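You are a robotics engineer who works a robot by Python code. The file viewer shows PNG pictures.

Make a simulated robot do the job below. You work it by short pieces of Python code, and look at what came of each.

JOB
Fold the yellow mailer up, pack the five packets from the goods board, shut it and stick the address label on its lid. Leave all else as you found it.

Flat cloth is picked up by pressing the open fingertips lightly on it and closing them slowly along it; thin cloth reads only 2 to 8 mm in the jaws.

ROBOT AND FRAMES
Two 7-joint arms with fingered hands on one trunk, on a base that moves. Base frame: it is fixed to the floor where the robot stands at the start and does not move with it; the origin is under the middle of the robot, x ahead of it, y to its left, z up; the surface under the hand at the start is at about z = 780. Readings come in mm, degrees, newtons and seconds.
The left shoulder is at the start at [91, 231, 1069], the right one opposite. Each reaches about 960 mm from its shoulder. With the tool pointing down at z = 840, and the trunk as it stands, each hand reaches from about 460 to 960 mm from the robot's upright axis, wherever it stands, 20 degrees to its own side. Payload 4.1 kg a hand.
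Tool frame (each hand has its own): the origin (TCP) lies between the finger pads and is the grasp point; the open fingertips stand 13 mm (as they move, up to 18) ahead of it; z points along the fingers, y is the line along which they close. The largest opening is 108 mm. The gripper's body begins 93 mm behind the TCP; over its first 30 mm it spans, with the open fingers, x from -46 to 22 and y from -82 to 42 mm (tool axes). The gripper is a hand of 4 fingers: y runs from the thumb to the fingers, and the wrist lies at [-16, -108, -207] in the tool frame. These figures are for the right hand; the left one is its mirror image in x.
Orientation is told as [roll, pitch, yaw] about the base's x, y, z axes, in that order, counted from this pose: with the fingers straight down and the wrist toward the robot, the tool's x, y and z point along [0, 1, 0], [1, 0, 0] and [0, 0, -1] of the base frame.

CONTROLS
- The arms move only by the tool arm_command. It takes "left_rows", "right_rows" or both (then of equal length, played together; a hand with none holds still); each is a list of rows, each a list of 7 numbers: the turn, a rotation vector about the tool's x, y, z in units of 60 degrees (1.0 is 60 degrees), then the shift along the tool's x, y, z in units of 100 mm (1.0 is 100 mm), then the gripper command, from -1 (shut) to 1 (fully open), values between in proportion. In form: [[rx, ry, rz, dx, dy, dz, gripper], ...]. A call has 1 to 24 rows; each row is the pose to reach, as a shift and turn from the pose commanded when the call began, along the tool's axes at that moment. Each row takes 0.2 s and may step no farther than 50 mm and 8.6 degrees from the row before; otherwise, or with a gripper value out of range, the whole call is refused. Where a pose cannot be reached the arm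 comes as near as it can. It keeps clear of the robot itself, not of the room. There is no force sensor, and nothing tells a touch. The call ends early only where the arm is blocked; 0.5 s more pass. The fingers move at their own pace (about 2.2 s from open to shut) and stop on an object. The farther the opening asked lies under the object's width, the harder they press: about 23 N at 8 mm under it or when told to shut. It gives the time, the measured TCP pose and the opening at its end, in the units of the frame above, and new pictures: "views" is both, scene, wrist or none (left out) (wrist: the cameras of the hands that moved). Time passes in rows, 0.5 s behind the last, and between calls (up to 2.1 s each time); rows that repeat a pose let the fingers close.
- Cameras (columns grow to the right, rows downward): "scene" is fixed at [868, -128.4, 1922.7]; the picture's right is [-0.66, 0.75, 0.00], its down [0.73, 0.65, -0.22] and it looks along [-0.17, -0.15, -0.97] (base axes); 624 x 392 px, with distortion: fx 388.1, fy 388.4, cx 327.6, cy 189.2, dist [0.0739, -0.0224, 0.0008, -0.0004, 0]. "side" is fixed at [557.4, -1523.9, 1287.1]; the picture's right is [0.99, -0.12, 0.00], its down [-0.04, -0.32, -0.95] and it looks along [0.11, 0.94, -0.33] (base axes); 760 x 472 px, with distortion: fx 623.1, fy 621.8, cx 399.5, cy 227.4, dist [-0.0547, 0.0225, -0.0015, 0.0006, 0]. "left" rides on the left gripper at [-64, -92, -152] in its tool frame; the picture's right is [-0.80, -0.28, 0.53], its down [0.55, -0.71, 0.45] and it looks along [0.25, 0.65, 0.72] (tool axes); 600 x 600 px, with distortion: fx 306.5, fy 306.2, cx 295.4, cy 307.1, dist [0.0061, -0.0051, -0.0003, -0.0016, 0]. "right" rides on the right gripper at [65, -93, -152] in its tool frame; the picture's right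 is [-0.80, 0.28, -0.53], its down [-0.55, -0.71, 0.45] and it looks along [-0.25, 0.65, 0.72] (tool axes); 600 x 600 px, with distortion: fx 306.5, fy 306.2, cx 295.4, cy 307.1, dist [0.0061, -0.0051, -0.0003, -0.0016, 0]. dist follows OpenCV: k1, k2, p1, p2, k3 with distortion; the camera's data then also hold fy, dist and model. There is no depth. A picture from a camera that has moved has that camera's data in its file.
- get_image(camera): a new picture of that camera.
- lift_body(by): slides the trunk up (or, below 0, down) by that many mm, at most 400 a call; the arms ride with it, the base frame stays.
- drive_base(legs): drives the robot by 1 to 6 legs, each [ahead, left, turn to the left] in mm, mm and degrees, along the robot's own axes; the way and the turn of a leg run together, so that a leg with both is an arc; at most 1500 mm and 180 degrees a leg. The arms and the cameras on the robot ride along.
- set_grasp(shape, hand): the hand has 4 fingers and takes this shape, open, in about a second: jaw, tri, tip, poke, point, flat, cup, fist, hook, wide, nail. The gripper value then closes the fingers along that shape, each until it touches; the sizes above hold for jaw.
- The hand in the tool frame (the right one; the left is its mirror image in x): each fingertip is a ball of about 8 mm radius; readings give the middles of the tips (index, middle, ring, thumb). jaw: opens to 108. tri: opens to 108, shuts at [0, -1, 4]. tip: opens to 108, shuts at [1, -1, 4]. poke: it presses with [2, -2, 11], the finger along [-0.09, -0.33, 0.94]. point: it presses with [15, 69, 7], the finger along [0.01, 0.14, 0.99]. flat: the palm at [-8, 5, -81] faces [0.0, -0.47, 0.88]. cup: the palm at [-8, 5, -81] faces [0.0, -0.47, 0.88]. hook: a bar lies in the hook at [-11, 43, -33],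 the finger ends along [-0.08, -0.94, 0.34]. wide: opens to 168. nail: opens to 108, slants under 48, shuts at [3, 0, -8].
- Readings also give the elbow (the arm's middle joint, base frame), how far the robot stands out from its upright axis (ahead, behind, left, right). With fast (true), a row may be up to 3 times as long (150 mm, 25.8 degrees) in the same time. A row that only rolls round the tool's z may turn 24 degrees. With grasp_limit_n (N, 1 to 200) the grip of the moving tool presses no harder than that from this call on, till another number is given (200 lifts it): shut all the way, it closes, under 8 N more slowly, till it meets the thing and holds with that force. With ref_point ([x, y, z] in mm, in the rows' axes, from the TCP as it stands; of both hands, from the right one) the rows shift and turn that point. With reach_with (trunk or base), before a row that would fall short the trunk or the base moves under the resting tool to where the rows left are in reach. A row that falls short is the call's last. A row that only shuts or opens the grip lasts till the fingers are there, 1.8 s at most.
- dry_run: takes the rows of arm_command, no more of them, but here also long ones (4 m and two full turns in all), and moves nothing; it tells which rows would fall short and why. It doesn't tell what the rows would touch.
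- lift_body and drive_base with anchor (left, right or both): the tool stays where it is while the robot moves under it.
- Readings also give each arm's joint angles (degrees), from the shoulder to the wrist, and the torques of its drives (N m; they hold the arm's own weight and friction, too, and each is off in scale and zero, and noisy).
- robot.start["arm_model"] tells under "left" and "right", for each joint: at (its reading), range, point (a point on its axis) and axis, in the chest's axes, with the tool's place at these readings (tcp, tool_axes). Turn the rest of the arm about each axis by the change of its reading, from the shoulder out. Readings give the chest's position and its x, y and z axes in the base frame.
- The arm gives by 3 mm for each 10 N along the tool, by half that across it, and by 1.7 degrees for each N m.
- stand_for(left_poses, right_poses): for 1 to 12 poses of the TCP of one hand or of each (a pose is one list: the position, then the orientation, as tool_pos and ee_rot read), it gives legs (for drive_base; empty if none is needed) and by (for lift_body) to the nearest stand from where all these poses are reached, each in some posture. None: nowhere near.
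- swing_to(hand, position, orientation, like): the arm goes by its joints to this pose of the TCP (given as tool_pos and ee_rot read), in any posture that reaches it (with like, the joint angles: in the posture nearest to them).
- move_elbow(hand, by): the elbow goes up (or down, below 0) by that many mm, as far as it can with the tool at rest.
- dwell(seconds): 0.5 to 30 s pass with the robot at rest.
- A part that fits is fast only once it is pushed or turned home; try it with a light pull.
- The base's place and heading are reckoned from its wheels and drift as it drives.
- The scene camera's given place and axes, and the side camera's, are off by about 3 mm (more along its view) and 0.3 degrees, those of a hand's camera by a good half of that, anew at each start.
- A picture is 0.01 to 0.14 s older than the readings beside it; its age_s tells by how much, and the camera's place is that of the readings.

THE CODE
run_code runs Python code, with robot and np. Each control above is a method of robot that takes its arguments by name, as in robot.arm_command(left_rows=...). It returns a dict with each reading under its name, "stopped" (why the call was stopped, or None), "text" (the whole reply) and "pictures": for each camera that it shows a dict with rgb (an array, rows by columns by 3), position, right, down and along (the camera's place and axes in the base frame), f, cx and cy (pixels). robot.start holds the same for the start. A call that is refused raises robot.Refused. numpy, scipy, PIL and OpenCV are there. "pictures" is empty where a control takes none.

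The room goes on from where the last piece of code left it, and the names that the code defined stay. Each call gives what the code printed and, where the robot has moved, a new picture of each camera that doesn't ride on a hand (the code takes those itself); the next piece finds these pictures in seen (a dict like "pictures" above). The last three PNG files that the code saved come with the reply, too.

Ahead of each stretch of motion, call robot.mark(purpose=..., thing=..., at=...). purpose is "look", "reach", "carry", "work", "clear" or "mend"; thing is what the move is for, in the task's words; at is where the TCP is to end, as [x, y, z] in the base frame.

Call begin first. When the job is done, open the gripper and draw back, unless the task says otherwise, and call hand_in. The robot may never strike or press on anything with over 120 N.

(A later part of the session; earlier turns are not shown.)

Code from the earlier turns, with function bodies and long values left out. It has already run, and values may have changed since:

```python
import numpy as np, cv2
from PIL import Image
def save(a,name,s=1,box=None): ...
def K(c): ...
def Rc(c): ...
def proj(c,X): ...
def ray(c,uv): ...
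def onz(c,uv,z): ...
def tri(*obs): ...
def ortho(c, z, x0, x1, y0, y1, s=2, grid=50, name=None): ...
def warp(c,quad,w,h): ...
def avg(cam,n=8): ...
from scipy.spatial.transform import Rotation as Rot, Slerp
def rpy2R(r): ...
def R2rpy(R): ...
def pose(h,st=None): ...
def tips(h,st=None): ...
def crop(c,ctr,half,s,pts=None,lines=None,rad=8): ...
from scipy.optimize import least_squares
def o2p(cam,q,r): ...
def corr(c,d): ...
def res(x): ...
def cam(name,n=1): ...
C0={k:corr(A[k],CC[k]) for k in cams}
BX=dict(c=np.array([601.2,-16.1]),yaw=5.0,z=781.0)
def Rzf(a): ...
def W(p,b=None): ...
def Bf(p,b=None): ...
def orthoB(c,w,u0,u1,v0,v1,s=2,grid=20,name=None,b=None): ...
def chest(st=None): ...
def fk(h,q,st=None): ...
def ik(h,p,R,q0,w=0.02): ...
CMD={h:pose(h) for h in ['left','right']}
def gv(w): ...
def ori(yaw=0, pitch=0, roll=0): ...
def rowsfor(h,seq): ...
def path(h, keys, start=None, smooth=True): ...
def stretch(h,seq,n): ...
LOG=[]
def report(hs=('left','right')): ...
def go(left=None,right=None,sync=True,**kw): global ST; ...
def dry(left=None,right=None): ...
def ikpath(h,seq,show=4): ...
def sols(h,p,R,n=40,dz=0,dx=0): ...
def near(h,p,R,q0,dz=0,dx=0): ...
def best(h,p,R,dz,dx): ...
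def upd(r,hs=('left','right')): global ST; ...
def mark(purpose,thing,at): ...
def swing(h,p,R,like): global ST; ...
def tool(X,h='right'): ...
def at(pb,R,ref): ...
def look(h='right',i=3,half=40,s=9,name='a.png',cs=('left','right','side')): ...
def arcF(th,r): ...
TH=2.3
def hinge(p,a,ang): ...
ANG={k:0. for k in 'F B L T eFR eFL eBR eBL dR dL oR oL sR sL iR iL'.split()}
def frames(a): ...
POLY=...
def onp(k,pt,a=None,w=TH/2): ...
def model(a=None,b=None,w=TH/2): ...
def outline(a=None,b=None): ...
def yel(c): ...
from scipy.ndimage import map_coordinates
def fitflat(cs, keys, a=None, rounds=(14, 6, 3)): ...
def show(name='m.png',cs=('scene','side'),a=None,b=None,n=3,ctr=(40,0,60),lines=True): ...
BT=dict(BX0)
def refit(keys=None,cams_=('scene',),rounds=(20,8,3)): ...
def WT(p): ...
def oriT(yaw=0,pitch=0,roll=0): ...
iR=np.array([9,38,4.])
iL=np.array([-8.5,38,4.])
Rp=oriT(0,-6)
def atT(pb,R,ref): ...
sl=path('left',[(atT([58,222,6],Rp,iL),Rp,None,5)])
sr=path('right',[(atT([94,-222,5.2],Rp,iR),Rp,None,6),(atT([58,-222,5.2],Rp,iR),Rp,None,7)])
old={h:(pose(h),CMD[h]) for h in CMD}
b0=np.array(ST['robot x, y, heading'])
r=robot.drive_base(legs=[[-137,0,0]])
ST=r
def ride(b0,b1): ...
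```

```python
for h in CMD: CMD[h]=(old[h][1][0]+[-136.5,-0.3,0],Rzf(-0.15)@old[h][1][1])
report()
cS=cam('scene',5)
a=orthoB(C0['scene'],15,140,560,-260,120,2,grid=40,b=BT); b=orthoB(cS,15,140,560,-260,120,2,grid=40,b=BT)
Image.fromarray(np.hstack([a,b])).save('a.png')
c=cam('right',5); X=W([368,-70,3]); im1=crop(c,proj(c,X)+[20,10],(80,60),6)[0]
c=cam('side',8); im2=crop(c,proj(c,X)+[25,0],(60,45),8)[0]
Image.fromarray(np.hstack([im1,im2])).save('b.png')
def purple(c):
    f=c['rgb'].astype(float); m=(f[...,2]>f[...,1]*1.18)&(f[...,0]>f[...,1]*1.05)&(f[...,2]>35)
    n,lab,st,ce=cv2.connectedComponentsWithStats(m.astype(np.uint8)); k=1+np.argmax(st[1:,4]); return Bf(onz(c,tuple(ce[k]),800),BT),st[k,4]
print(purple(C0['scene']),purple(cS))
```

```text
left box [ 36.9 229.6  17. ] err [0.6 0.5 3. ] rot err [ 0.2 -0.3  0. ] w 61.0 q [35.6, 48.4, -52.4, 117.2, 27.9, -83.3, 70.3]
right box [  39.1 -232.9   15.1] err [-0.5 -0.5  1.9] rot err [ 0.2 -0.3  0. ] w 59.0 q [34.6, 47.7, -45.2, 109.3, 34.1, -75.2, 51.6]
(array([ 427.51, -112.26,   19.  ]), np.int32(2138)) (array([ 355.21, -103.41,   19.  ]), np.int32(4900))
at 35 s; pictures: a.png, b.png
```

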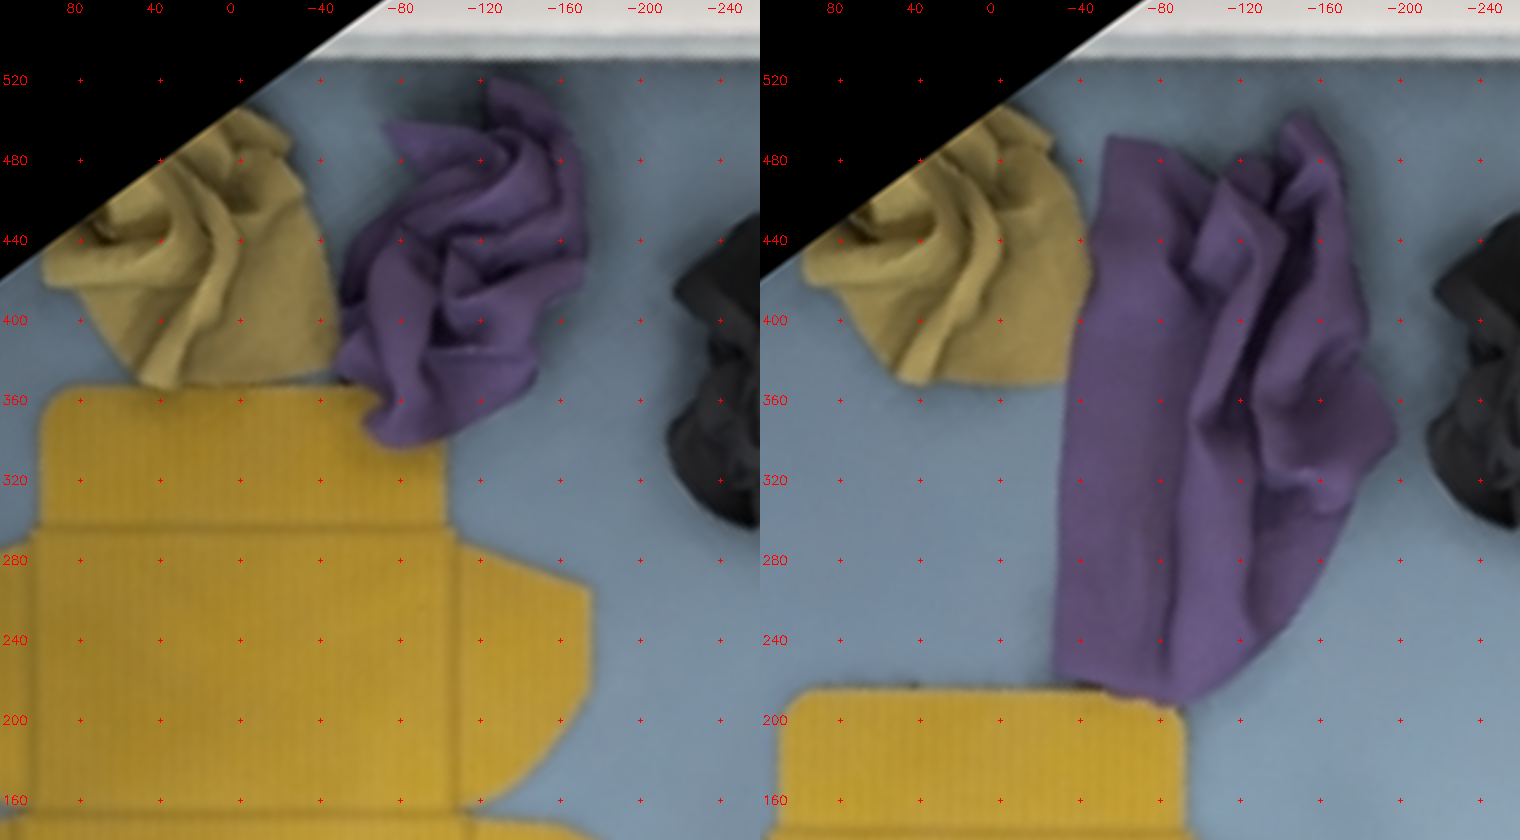

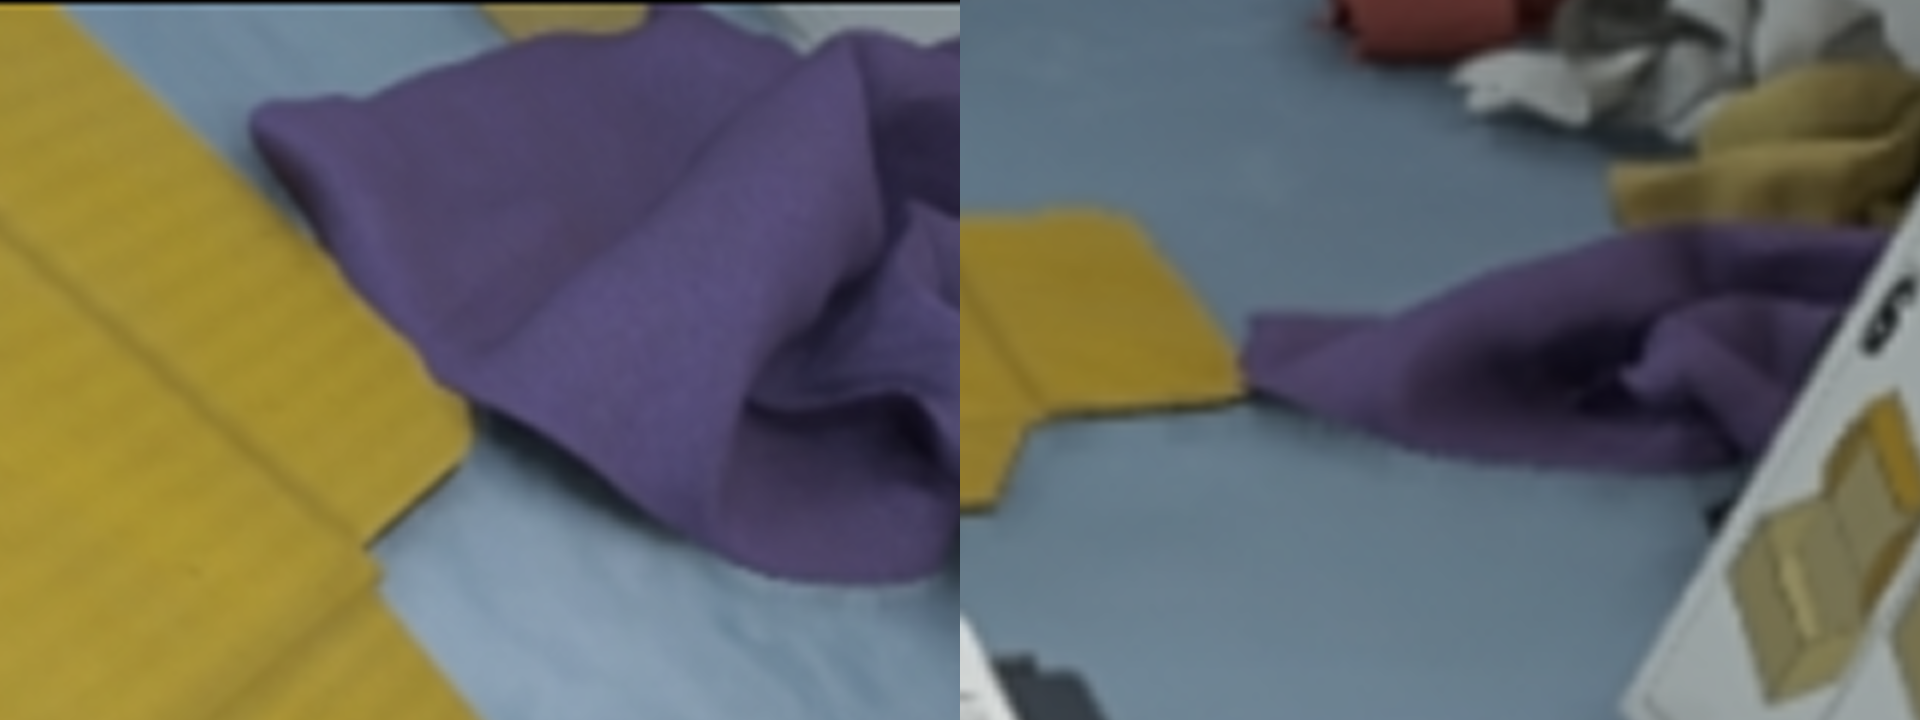

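```python
UE=-32.7
jTL=np.array([7.3,-61.2,2.2]); RH=ori(-55,1.2)
def rock(pb,R,deg):
    # turn a pose about the table's front edge, front down
    Q=Rzf(BX['yaw'])@Rot.from_euler('y',-deg,degrees=True).as_matrix()@Rzf(-BX['yaw']); o=W([UE,0,0]); return Q@(pb-o)+o,Q@R
pH=at([-62,90,10.3],RH,jTL); pT,RT=rock(pH,RH,10)
sl=path('left',[(CMD['left'][0]+[0,0,30],None,None,15),(pT+[0,25,45],RT,1.0,30),(pT+[0,0,16],RT,1.0,14),(pT+[0,0,6],RT,1.0,5),(pT+[0,0,-3],RT,1.0,2.5)])
Rw=ori(-15,-8)
sr=path('right',[(CMD['right'][0]+[0,0,35],None,None,15),(W([215,-240,65]),Rw,gv(56),25)])
print(len(sl),len(sr)); ikpath('left',sl,6); ikpath('right',sr,6)
mark('work','yellow mailer',pT)
go(left=sl,right=sr,sync=False)
print(Bf(tips('left')))
show(cs=('scene','side','left','right'),ctr=(120,0,40))
```

```text
18 10
0 [ 37.  49. -52. 118.  30. -85.  70.] err 0.0 elbow [166. 487. 980.]
6 [ 40.  47. -61. 126.  25. -72.  50.] err 0.0 elbow [185. 471. 983.]
12 [ 42.  40. -68. 122.  20. -62.  38.] err 0.0 elbow [203. 429. 962.]
17 [ 41.  39. -69. 121.  19. -60.  38.] err 0.0 elbow [197. 428. 954.]
0 [ 35.  48. -45. 110.  35. -76.  51.] err 0.0 elbow [ 161. -485.  979.]
6 [ 49.  40. -45.  88.  39. -78.  51.] err 0.0 elbow [ 237. -423. 1008.]
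9 [ 58.  32. -47.  67.  40. -74.  49.] err 0.0 elbow [ 283. -363. 1036.]
left box [-34.1  34.8  13.6] err [ 1.2 -1.   3.1] rot err [0.5 0.1 0.1] w 106.6 q [40.6, 38.8, -68.1, 121.3, 19.0, -61.7, 37.3]
right box [ 214.5 -239.1   67.8] err [-0.5  0.9  2.8] rot err [ 0.2 -0.2  0.2] w 56.9 q [57.7, 32.4, -45.6, 68.0, 39.2, -75.1, 48.9]
[[ -5.96 -21.16  15.93]
 [  8.56 -10.37  17.35]
 [ 23.34   0.19  23.71]
 [-62.71  90.76   6.  ]]
at 40 s; pictures: scene, side, m.png
```

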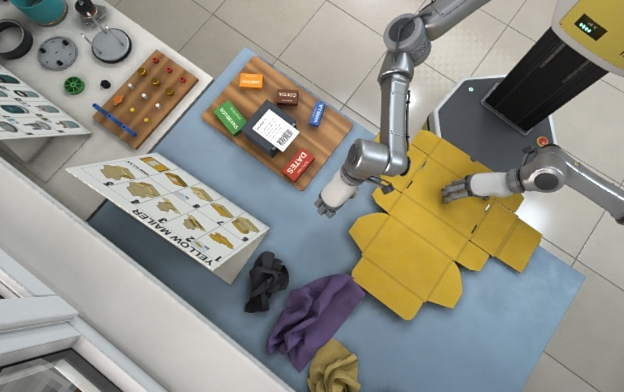

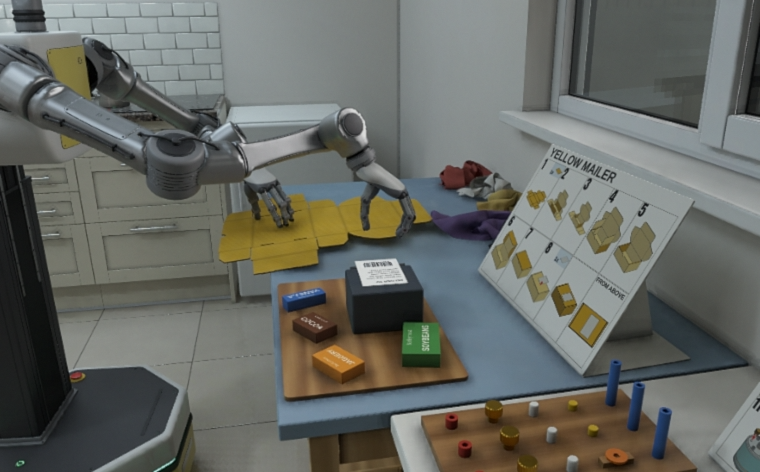

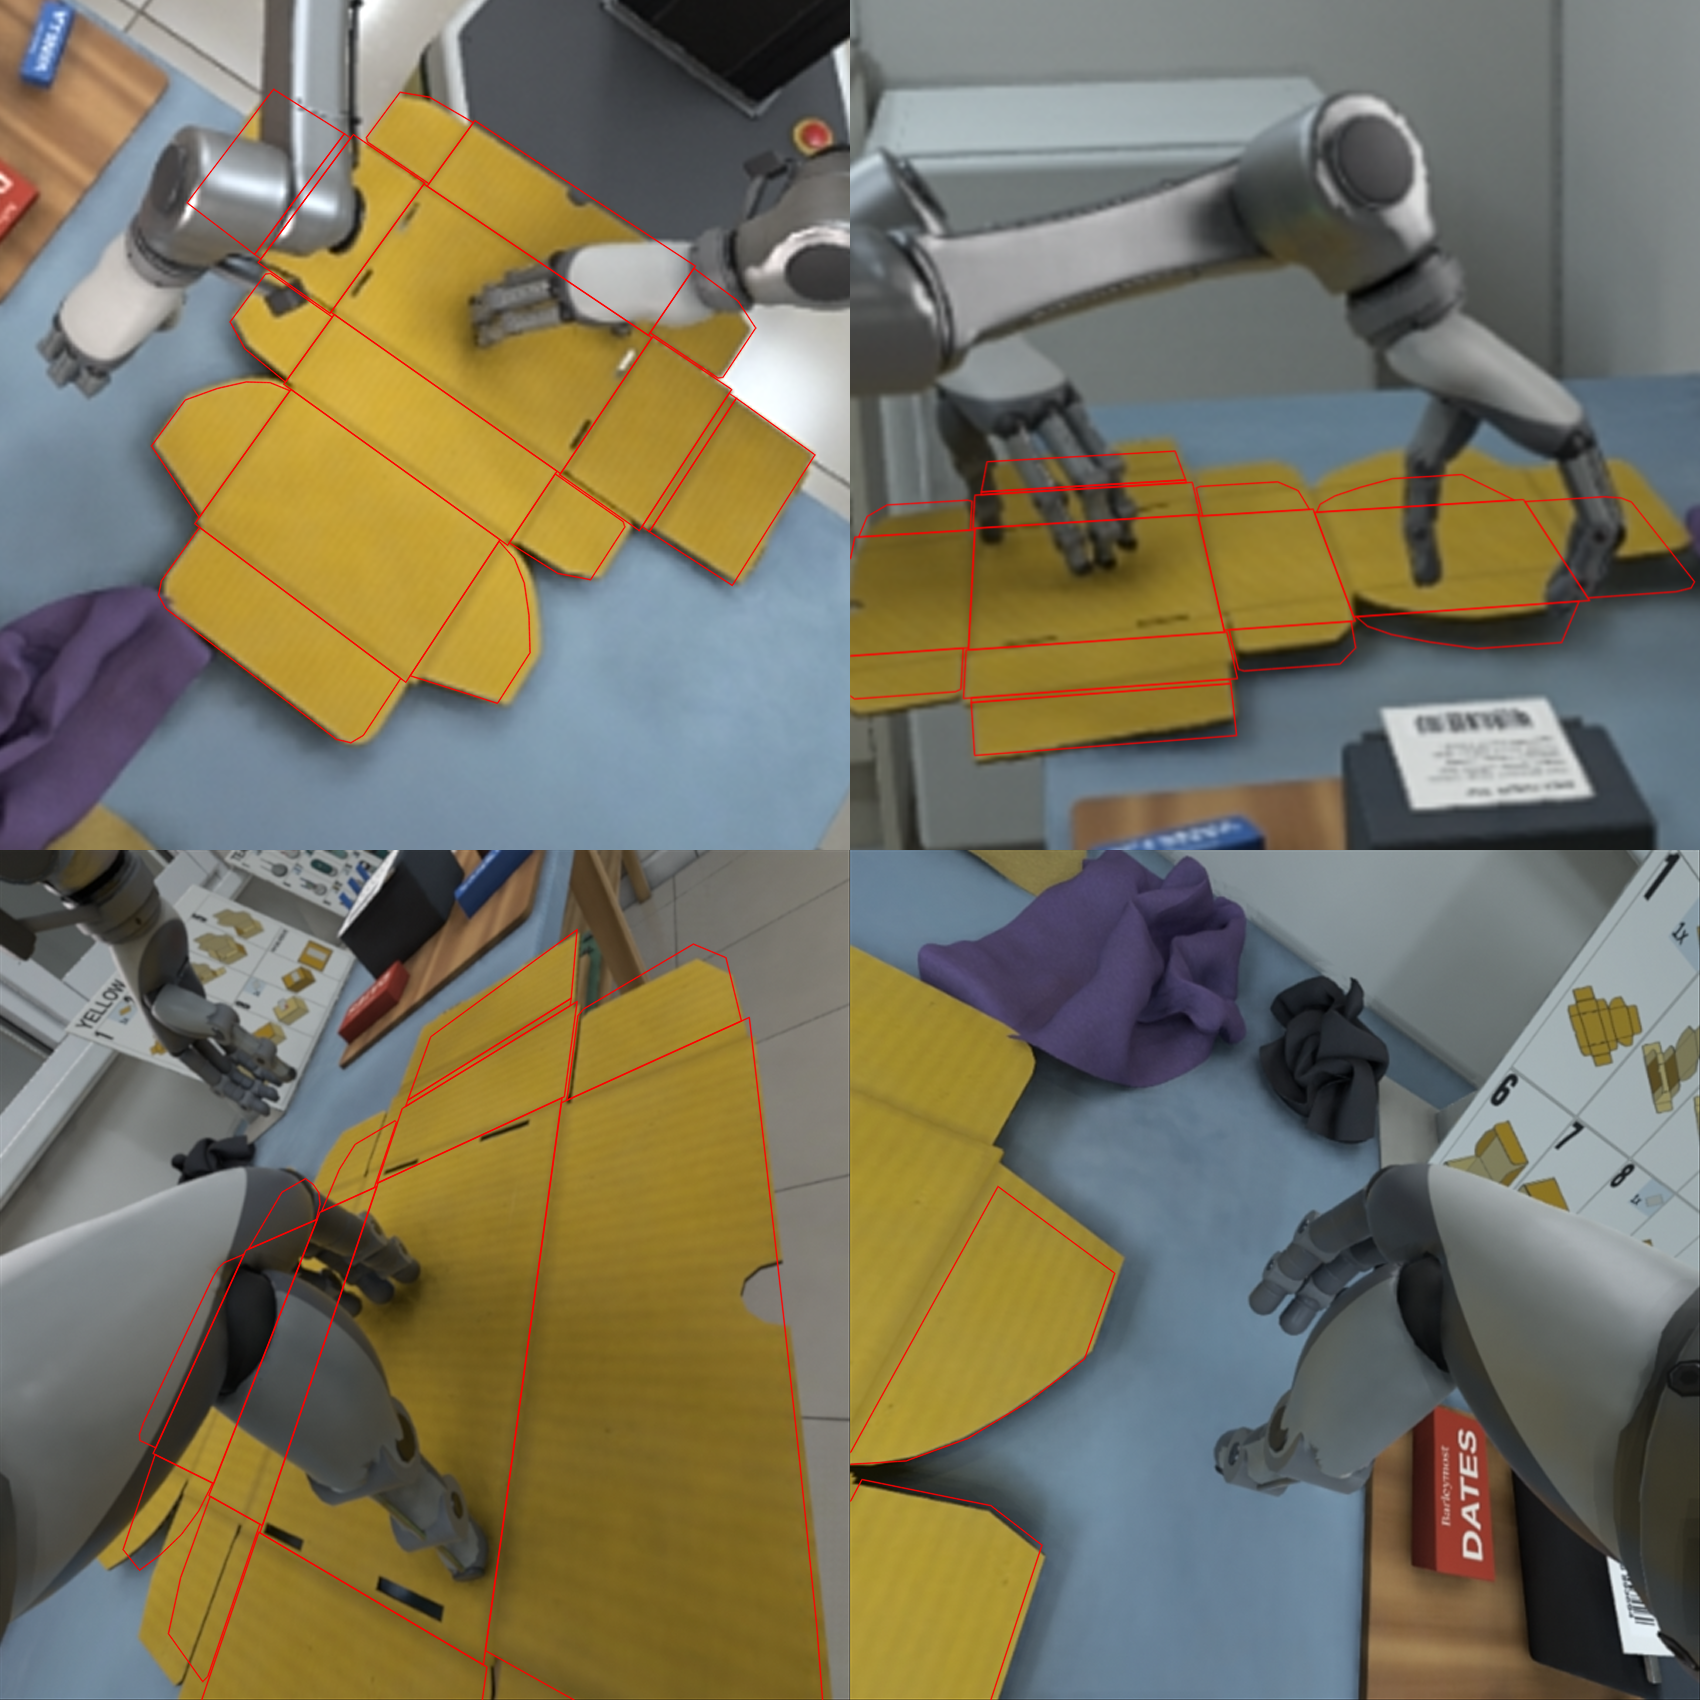

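```python
S={**ANG,'x':BX['c'][0],'y':BX['c'][1],'yaw':BX['yaw'],'tilt':0.,'roll':0.,'z':0.}
def bx(s): return dict(c=np.array([s['x'],s['y']]),yaw=s['yaw'],z=781.0+s['z'])
def Tall(s):
    T=frames(s); G=np.eye(4); Rt=Rot.from_euler('yx',[-s['tilt'],s['roll']],degrees=True).as_matrix(); o=np.array([UE,0,0.])
    G[:3,:3]=Rzf(s['yaw'])@Rt; G[:3,3]=Rzf(s['yaw'])@(o-Rt@o)+[s['x'],s['y'],781+s['z']]
    return {k:G@T[k] for k in T}
def pw(k,pt,s=None):
    return (Tall(s or S)[k]@np.array([pt[0],pt[1],pt[2] if len(pt)>2 else TH/2,1]))[:3]
def model(s=None,b=None,w=TH/2):
    T=Tall(s or S); return {k:(np.c_[np.array(P_),np.full(len(P_),w),np.ones(len(P_))]@T[k].T)[:,:3] for k,P_ in POLY.items()}
SAMP=[]
for k,P_ in POLY.items():
    m=np.array(P_,float); ctr=m.mean(0)
    for i in range(len(m)):
        p,q=m[i],m[(i+1)%len(m)]; L=np.linalg.norm(q-p)
        if L<12: continue
        d=(q-p)/L
        for t in np.arange(5,L-3,7): SAMP.append((k,p+d*t,d,ctr))
SK=np.array([s[0] for s in SAMP]); SP=np.array([s[1] for s in SAMP]); SD=np.array([s[2] for s in SAMP]); SC=np.array([s[3] for s in SAMP])
def place(s,XY,w,idx):
    T=Tall(s); M=np.array([T[k] for k in SK[idx]]); return np.einsum('nij,nj->ni',M,np.c_[XY,np.broadcast_to(w,len(XY)),np.ones(len(XY))])[:,:3]
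def mask(c,s):
    m=np.zeros(c['rgb'].shape[:2],np.uint8)
    for k,L in model(s).items():
        L=np.vstack([L,L[:1]]); D=np.concatenate([np.linspace(L[i],L[i+1],10) for i in range(len(L)-1)]); q=proj(c,D); q=q[(np.abs(q)<4000).all(1)]
        if len(q)>2: cv2.fillPoly(m,[(q*16).astype(np.int32)],1,cv2.LINE_8,4)
    return m
def fit(free,cs=('scene','side','left','right'),rounds=(14,8,4,2.5),s0=None,pics=None,verbose=True):
    s=dict(s0 or S); pics=pics or [cam(k,3) for k in cs]; Ys=[yel(c) for c in pics]; allI=np.arange(len(SK))
    for rg in rounds:
        obs=[]; T=Tall(s)
        for c,Y in zip(pics,Ys):
            H,Wd=Y.shape; M=mask(c,s); X=place(s,SP,TH/2,allI); nz=np.array([T[k][:3,2] for k in SK])
            w=np.where(((c['position']-X)*nz).sum(1)>0,TH,0.); X=place(s,SP,w,allI)
            u=proj(c,X); t=proj(c,place(s,SP+SD,w,allI))-u; inn=proj(c,place(s,SP+(SC-SP)*0.02,w,allI))-u
            n=np.c_[t[:,1],-t[:,0]]; n/=np.linalg.norm(n,axis=1)[:,None]+1e-9; n*=-np.sign((n*inn).sum(1))[:,None]
            sc=c['f']/np.maximum((X-c['position'])@c['along'],30); I=[];Q=[];N=[];Wt=[]
            for i in allI:
                R_=rg*sc[i]+2; ss=np.linspace(-R_,R_,41); uv=u[i]+ss[:,None]*n[i]
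                if (uv<2).any() or (uv[:,0]>Wd-3).any() or (uv[:,1]>H-3).any(): continue
                o=(u[i]+n[i]*(2.5+3*sc[i])).round().astype(int)
                if not(0<=o[0]<Wd and 0<=o[1]<H) or M[o[1],o[0]]: continue
                y=map_coordinates(Y,uv[:,::-1].T,order=1)
                if y[:3].min()<0.33 or y[-3:].max()>0.12: continue
                mid=(y[:3].mean()+y[-3:].mean())/2; j=np.argmax(y<mid); d=ss[j-1]+(ss[j]-ss[j-1])*(y[j-1]-mid)/(y[j-1]-y[j])
                I.append(i);Q.append(u[i]+d*n[i]);N.append(n[i]);Wt.append(1/np.hypot(0.4,1.3*sc[i]))
            if I: obs.append((c,np.array(I),np.array(Q),np.array(N),np.array(Wt),w[I]))
        x0=np.array([s[k] for k in free])
        def f(x):
            s2={**s,**dict(zip(free,x))}
            return np.concatenate([((proj(c,place(s2,SP[I],w,I))-Q)*N).sum(1)*Wt for c,I,Q,N,Wt,w in obs]+[(x-x0)/10])
        r=least_squares(f,x0,loss='cauchy',f_scale=max(1,rg/4),max_nfev=12,diff_step=None,x_scale=1.0); s.update(zip(free,r.x))
    sd=np.sqrt(np.diag(np.linalg.pinv(r.jac.T@r.jac)))
    if verbose: print(' '.join('%s=%.1f(%.1f)'%(k,s[k],e) for k,e in zip(free,sd)),'n',[len(o[1]) for o in obs],'res %.2f'%np.median(np.abs(r.fun)))
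    return s
def accept(s):
    S.update(s); BX['c']=np.array([S['x'],S['y']]); BX['yaw']=S['yaw']
S.update(tilt=8,B=-2,L=-3)
accept(fit(['x','y','yaw','tilt','B','L','T','F','dR','oR','oL']))
for k,pt in [('dR',(285,-118)),('dR',(265,-175)),('eBR',(147,-150)),('T',(368,-80))]: print(k,Bf(pw(k,(*pt,0))))
c=cam('right',5); X=pw('T',(368,-80)); im1=crop(c,proj(c,X)+[20,10],(70,55),6)[0]
c=cam('side',8); im2=crop(c,proj(c,X)+[5,0],(42,33),10)[0]
Image.fromarray(np.hstack([im1,im2])).save('b.png'); show(cs=('side','right'),ctr=(170,0,40))
```

```text
x=447.5(0.2) y=-16.8(0.2) yaw=4.6(0.0) tilt=5.7(0.3) B=-2.5(0.8) L=-0.0(0.8) T=-0.7(1.0) F=0.4(0.6) dR=-4.6(0.7) oR=-0.4(0.2) oL=-0.1(0.3) n [203, 220, 112, 58] res 0.54
dR [ 284.14 -117.87   21.43]
dR [ 264.43 -174.69   15.74]
eBR [ 146.31 -150.     14.67]
T [367.   -80.    26.05]
at 40 s; pictures: b.png, m.png
```

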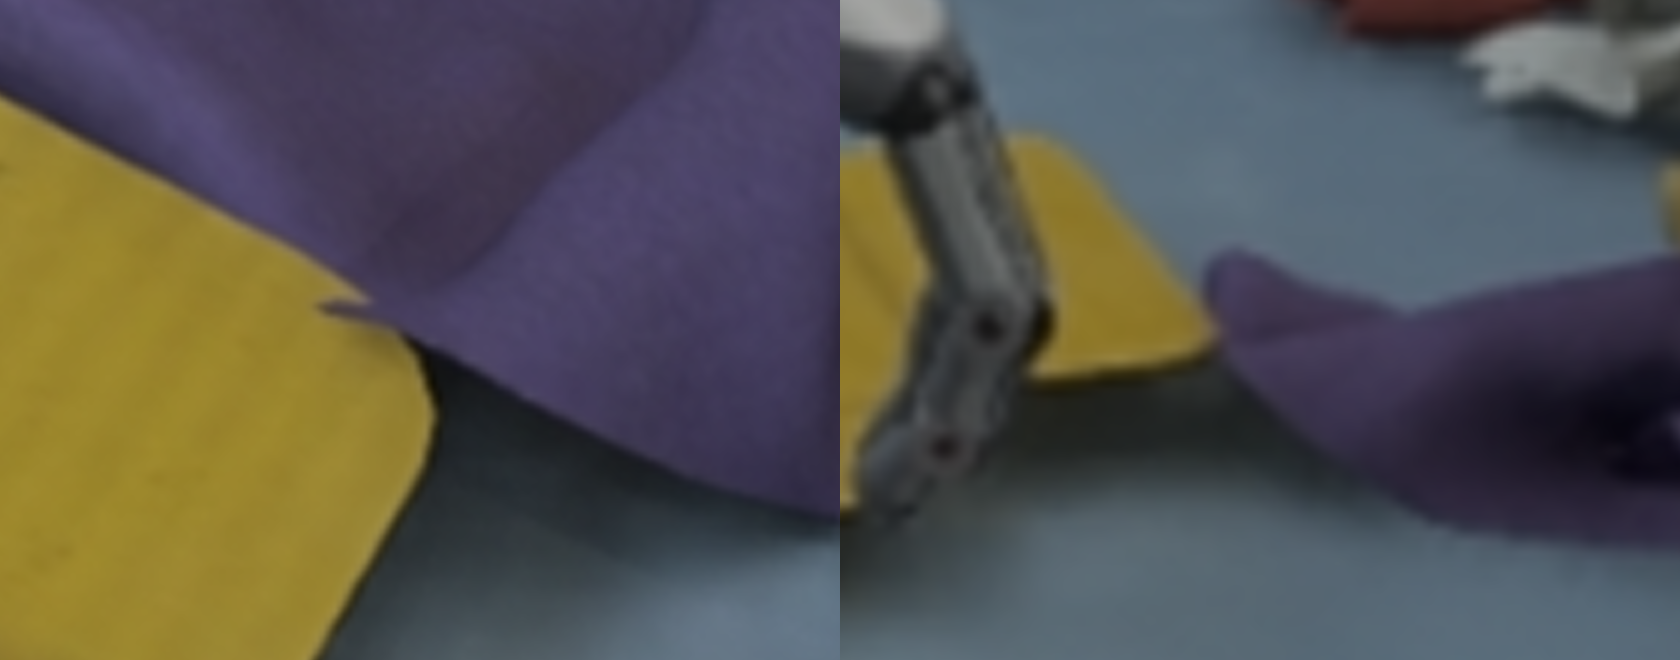

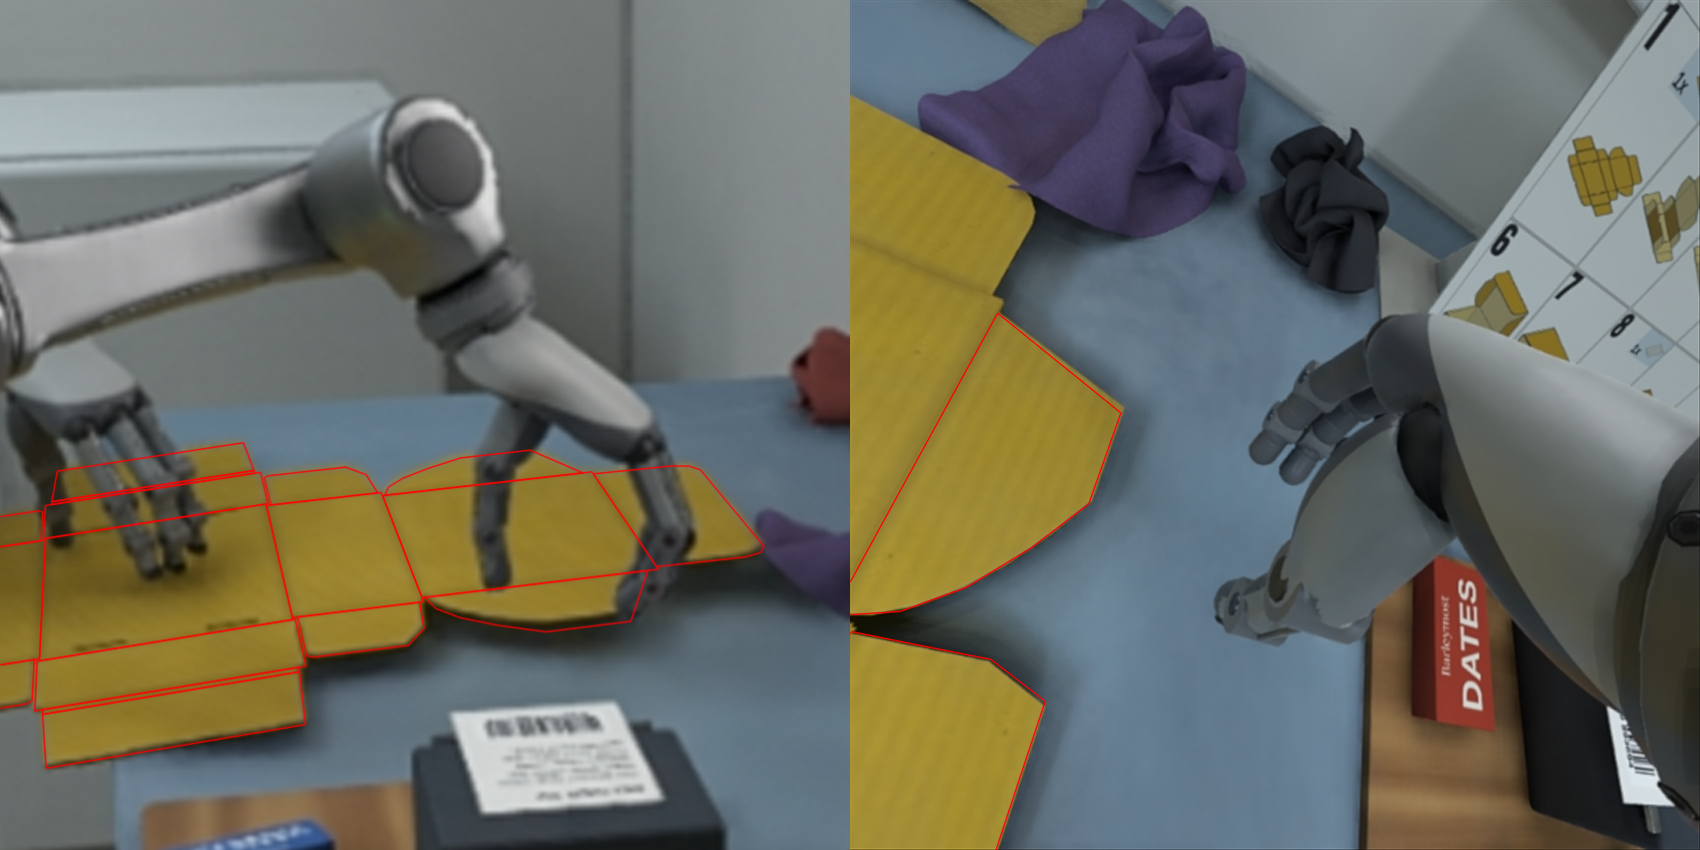

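```python
for dx in (180,210,240):
    for nm,p,R in [('grip',WT([264,-85,14]),oriT(10,0)),('end',WT([390,-100,22]),oriT(10,20)),('end30',WT([390,-100,22]),oriT(10,30))]:
        q,e=ik('right',p-[dx,0,0],R,np.array(ST['right_joint angles'])); print(dx,nm,q.round(0),'%.1f'%e)
print(ST['stands out'],ST['chest position'])
save(cam('side',4)['rgb'],'a.png',2)
```

```text
180 grip [ 59.  20. -53.  60.  38. -56.  35.] 0.0
180 end [  76.    7. -135.   17.   86.   -1.   61.] 13.2
180 end30 [ 68.   2. -35.  10.  35.  -4.  11.] 8.9
210 grip [ 55.  23. -53.  70.  34. -60.  40.] 0.0
210 end [ 63.  12. -56.  33.  30. -23.  36.] 0.0
210 end30 [ 55.   9. -38.  35.   2. -15.  43.] 0.0
240 grip [ 52.  26. -53.  79.  32. -64.  43.] 0.0
240 end [ 57.  17. -52.  49.  20. -31.  43.] 0.0
240 end30 [ 49.  13. -40.  50.  -1. -23.  47.] 0.0
[893.0, 289.0, 495.0, 450.0] [-132.4, -1.6, 1173.7]
at 40 s; pictures: a.png
```

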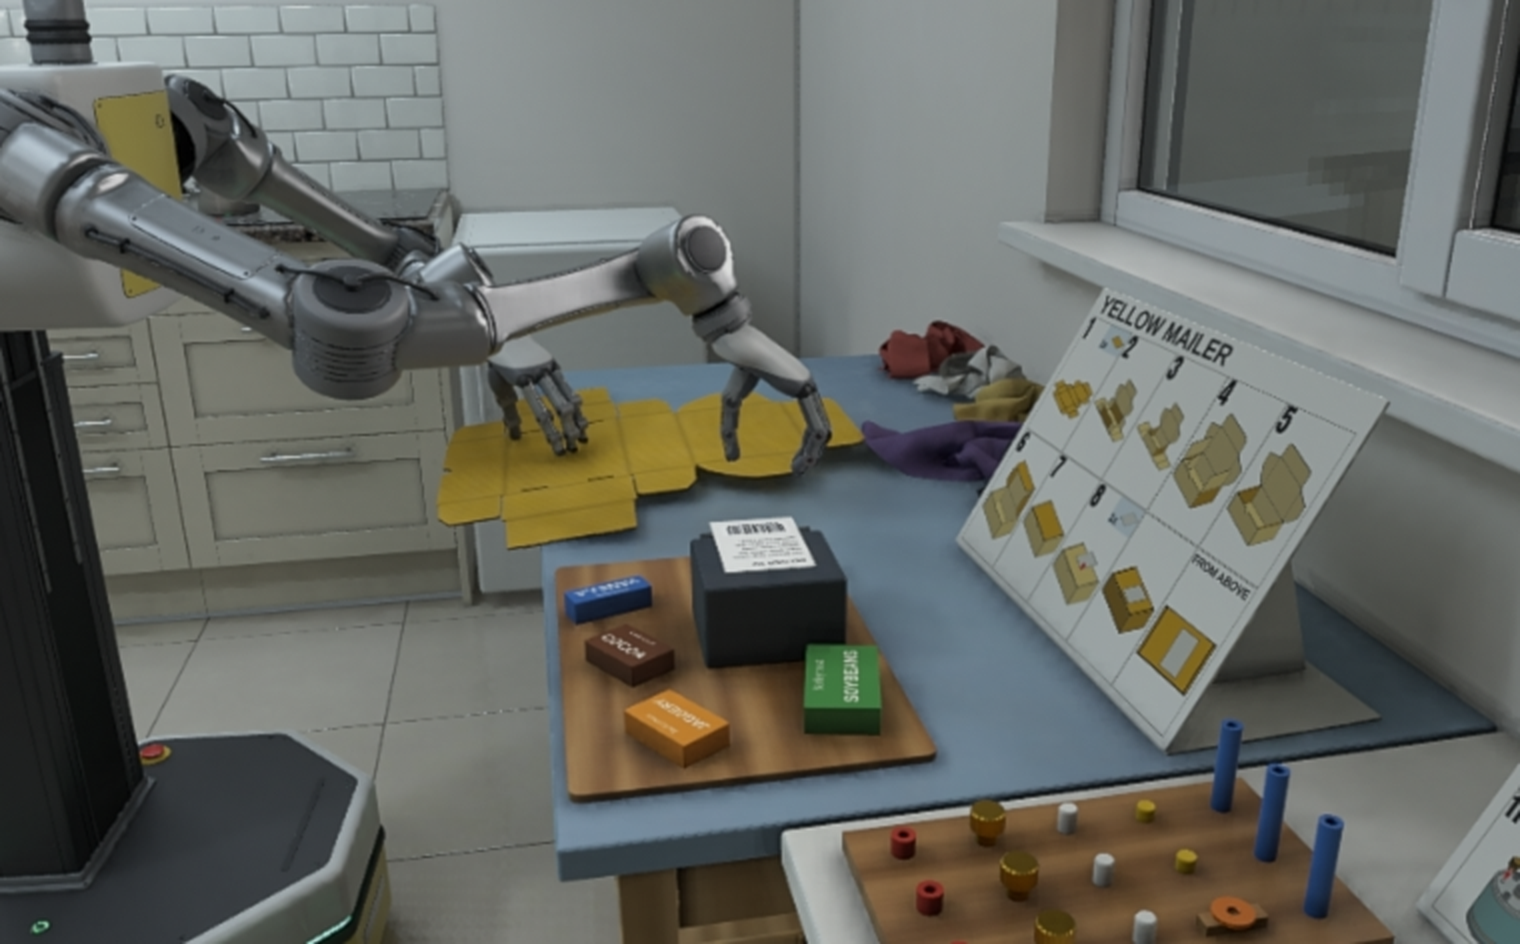

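```python
def drive(legs,**kw):
    global ST
    c0=np.array(ST['chest position']); oldp={h:pose(h) for h in CMD}
    r=robot.drive_base(legs=legs,**kw); ST=r; LOG.append(r); print(r['stopped'],r['robot x, y, heading'],r['chest position'])
    d=np.mean([pose(h)[0]-oldp[h][0] for h in CMD],0); d[2]=0
    dy=np.mean([np.degrees(Rot.from_matrix(pose(h)[1]@oldp[h][1].T).as_rotvec())[2] for h in CMD])
    for h in CMD: CMD[h]=(CMD[h][0]+pose(h)[0]*[1,1,0]-oldp[h][0]*[1,1,0] if abs(dy)>1 else CMD[h][0]+d,Rzf(dy)@CMD[h][1])
    print('moved',d,dy); report()
RH=ori(-55,1.2)
sl=path('left',[(pT+[0,0,6],RT,None,3),(W([-30,50,45]),RH,None,12)])
sr=path('right',[(W([205,-190,105]),ori(0,-4),None,16),(W([192,-105,105]),oriT(8,0),gv(64),16)])
mark('mend','purple cloth',WT([264,-85,105]))
go(left=sl,right=sr)
drive([[225,0,0]])
S.update(tilt=0,B=0,L=0,T=0,F=0,dR=0,oR=0,oL=0); accept(fit(['x','y','yaw'],cs=('scene',)))
for k in ('left','right'): fit(['x','y','yaw'],cs=(k,))
c=cam('right',3); save(c['rgb'],'r.png',1.5); orthoB(cam('scene',3),10,100,560,-280,160,2,grid=40,b=BT,name='a.png');
```

```text
left box [-26.9  49.1  47.3] err [ 3.1 -0.9  2.3] rot err [-0.2 -0.3 -0. ] w 102.8 q [47.3, 43.5, -65.0, 122.7, 38.4, -62.1, 36.7]
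right box [ 191.7 -106.8  108.1] err [-0.3 -1.8  3.1] rot err [ 0.3 -0.   0. ] w 63.4 q [57.1, 30.7, -48.1, 85.0, 38.1, -72.6, 42.3]
None [84.7, -0.9, -0.2] [92.2, -1.5, 1173.3]
moved [222.65   0.15   0.  ] -0.04869113989221146
left box [194.9  31.6  46.5] err [ 3.  -0.6  1.5] rot err [-0.1 -0.3  0. ] w 102.8 q [47.3, 43.5, -65.0, 122.8, 38.3, -62.1, 36.7]
right box [ 413.8 -124.9  109.1] err [-0.1 -2.1  4.1] rot err [ 0.3 -0.1 -0.1] w 63.4 q [57.0, 30.8, -48.0, 85.1, 37.9, -72.6, 42.4]
x=446.9(0.3) y=-15.7(0.4) yaw=4.7(0.1) n [169] res 0.52
x=447.4(0.3) y=-16.9(0.5) yaw=4.6(0.1) n [88] res 0.19
x=448.8(0.3) y=-15.3(1.6) yaw=4.5(0.3) n [29] res 0.07
at 45 s; pictures: scene, side, r.png, a.png
```

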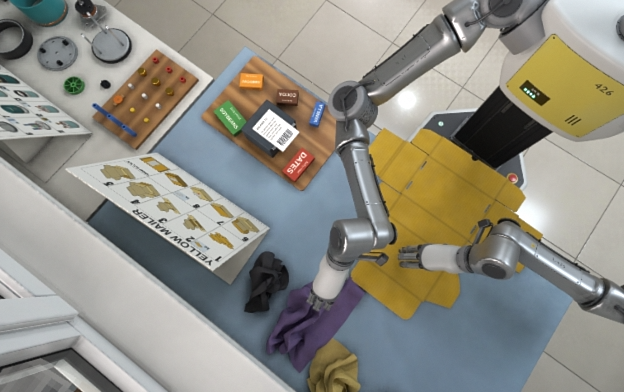

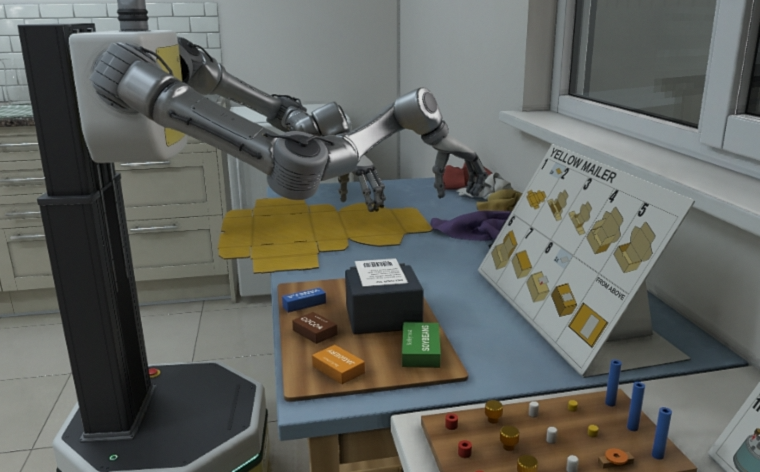

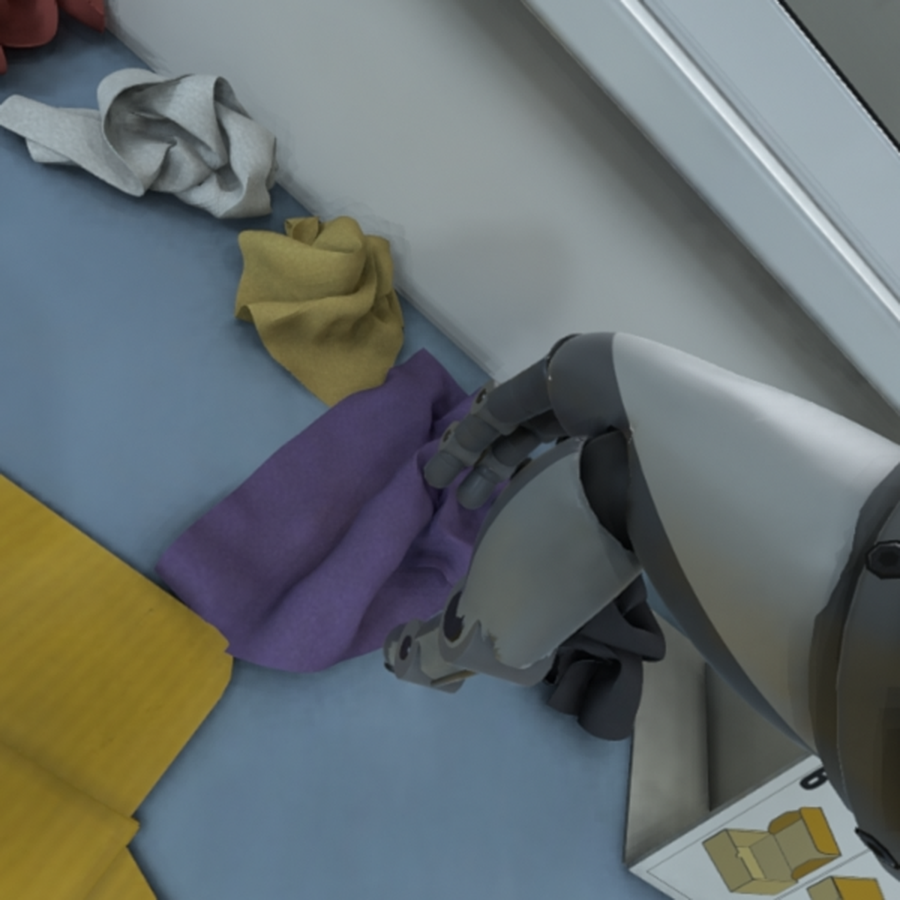

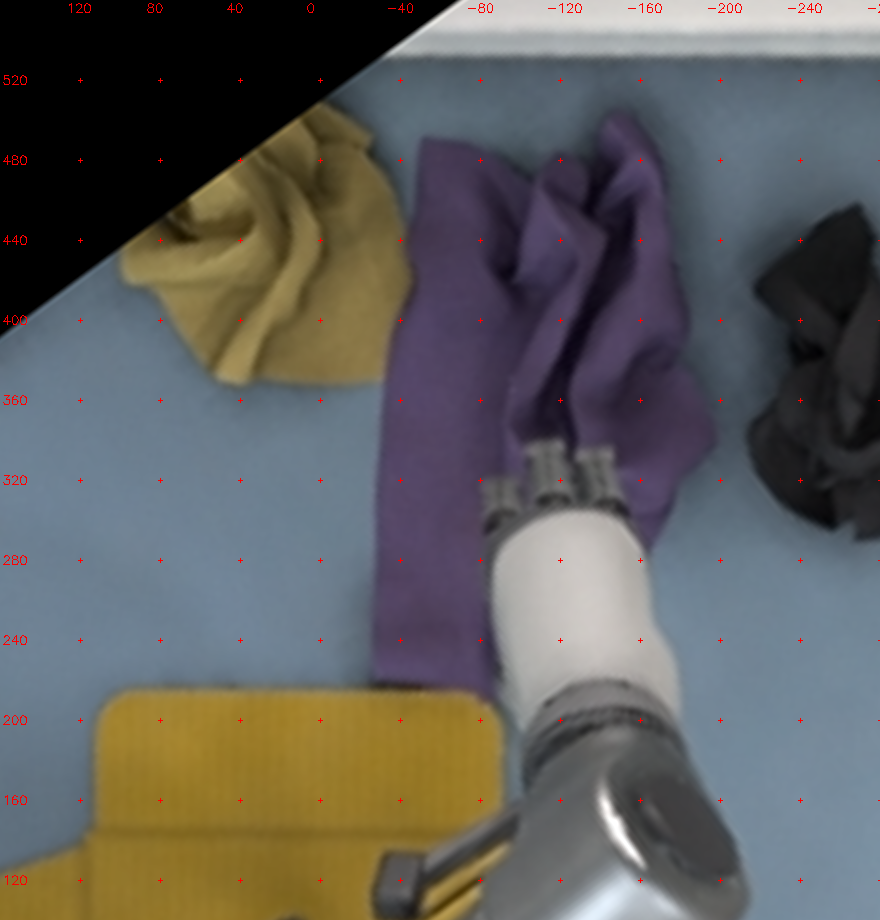

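```python
def resync(hs=('left','right')):
    for h in hs: CMD[h]=pose(h)
resync()
RC=oriT(5,0)
sl=path('left',[(W([195,35,22]),RH,None,10),(W([195,35,10.5]),RH,None,4)])
sr=path('right',[(WT([270,-76,40]),RC,gv(64),20),(WT([270,-76,13]),RC,gv(64),7)])
mark('mend','purple cloth',WT([270,-76,13]))
go(left=sl,right=sr)
p,R=CMD['right']
go(right=[(p,R,g) for g in np.linspace(gv(64),-1,9)[1:]]+[(p,R,-1)],grasp_limit_n=15)
print(ST['right_fingertips'])
c=cam('right',3); save(c['rgb'],'r.png',1.5)
```

```text
left box [195.2  35.   11.8] err [ 0.2 -0.   1.3] rot err [-0.2 -0.3 -0. ] w 101.6 q [44.0, 42.7, -66.2, 120.0, 35.2, -58.9, 35.1]
right box [425.3 -87.7  12.7] err [ 1.1 -0.4 -0.3] rot err [-0.1 -0.1 -0.1] w 63.1 q [54.0, 21.7, -52.4, 72.5, 28.9, -64.3, 46.4]
left box [195.4  34.6  12.4] err [ 0.4 -0.4  1.9] rot err [-0.3 -0.4 -0.2] w 101.5 q [44.0, 42.7, -66.2, 120.0, 35.2, -58.8, 35.1]
right box [425.6 -88.   13. ] err [ 1.4 -0.7  0. ] rot err [0. 0. 0.] w 0.0 q [54.1, 21.6, -52.4, 72.2, 29.2, -64.3, 46.2]
[[9.7, 4.0, 5.4], [-10.3, 4.6, 3.9], [-26.7, 2.2, -0.3], [1.0, -5.8, 4.3]]
at 51 s; pictures: scene, side, r.png
```

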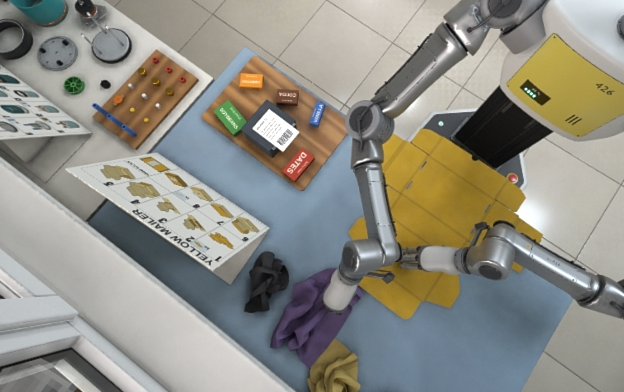

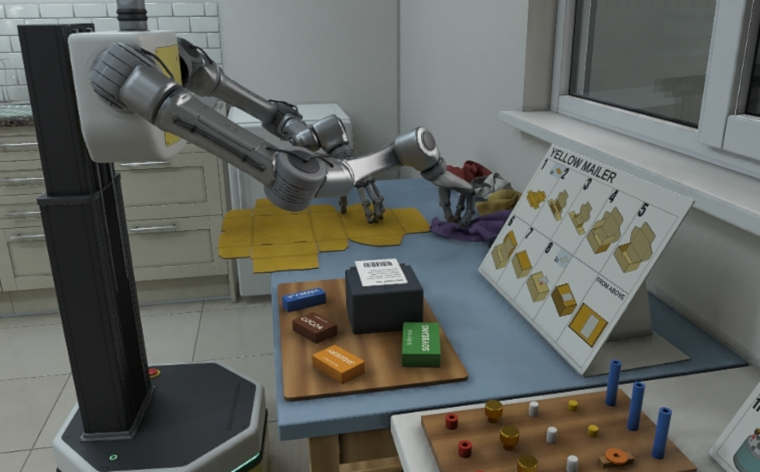

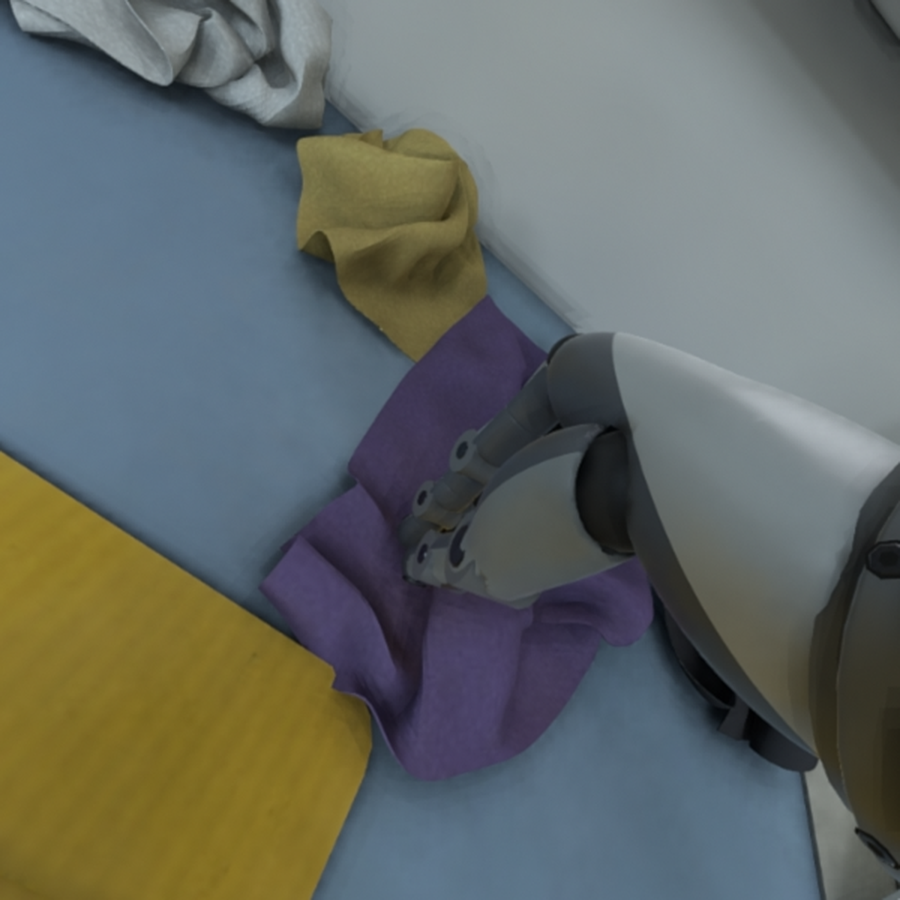

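```python
mark('mend','purple cloth',WT([325,-80,9]))
go(right=path('right',[(WT([272,-76,8.5]),RC,None,2.5),(WT([325,-80,8.5]),RC,None,7)]))
c=cam('right',3); save(c['rgb'],'r.png',1.5)
fit(['x','y','yaw'],cs=('scene',));
```

```text
left box [195.2  34.6  12.3] err [ 0.2 -0.4  1.8] rot err [-0.2 -0.3 -0.2] w 101.5 q [44.2, 42.6, -66.3, 119.9, 35.4, -59.0, 35.0]
right box [479.6 -90.5  11.7] err [0.4 0.4 3.2] rot err [-0.   0.1 -0.1] w 0.0 q [61.4, 15.7, -52.6, 52.3, 35.1, -55.7, 38.6]
x=447.0(0.3) y=-16.3(0.4) yaw=4.7(0.1) n [134] res 0.40
at 54 s; pictures: scene, side, r.png
```

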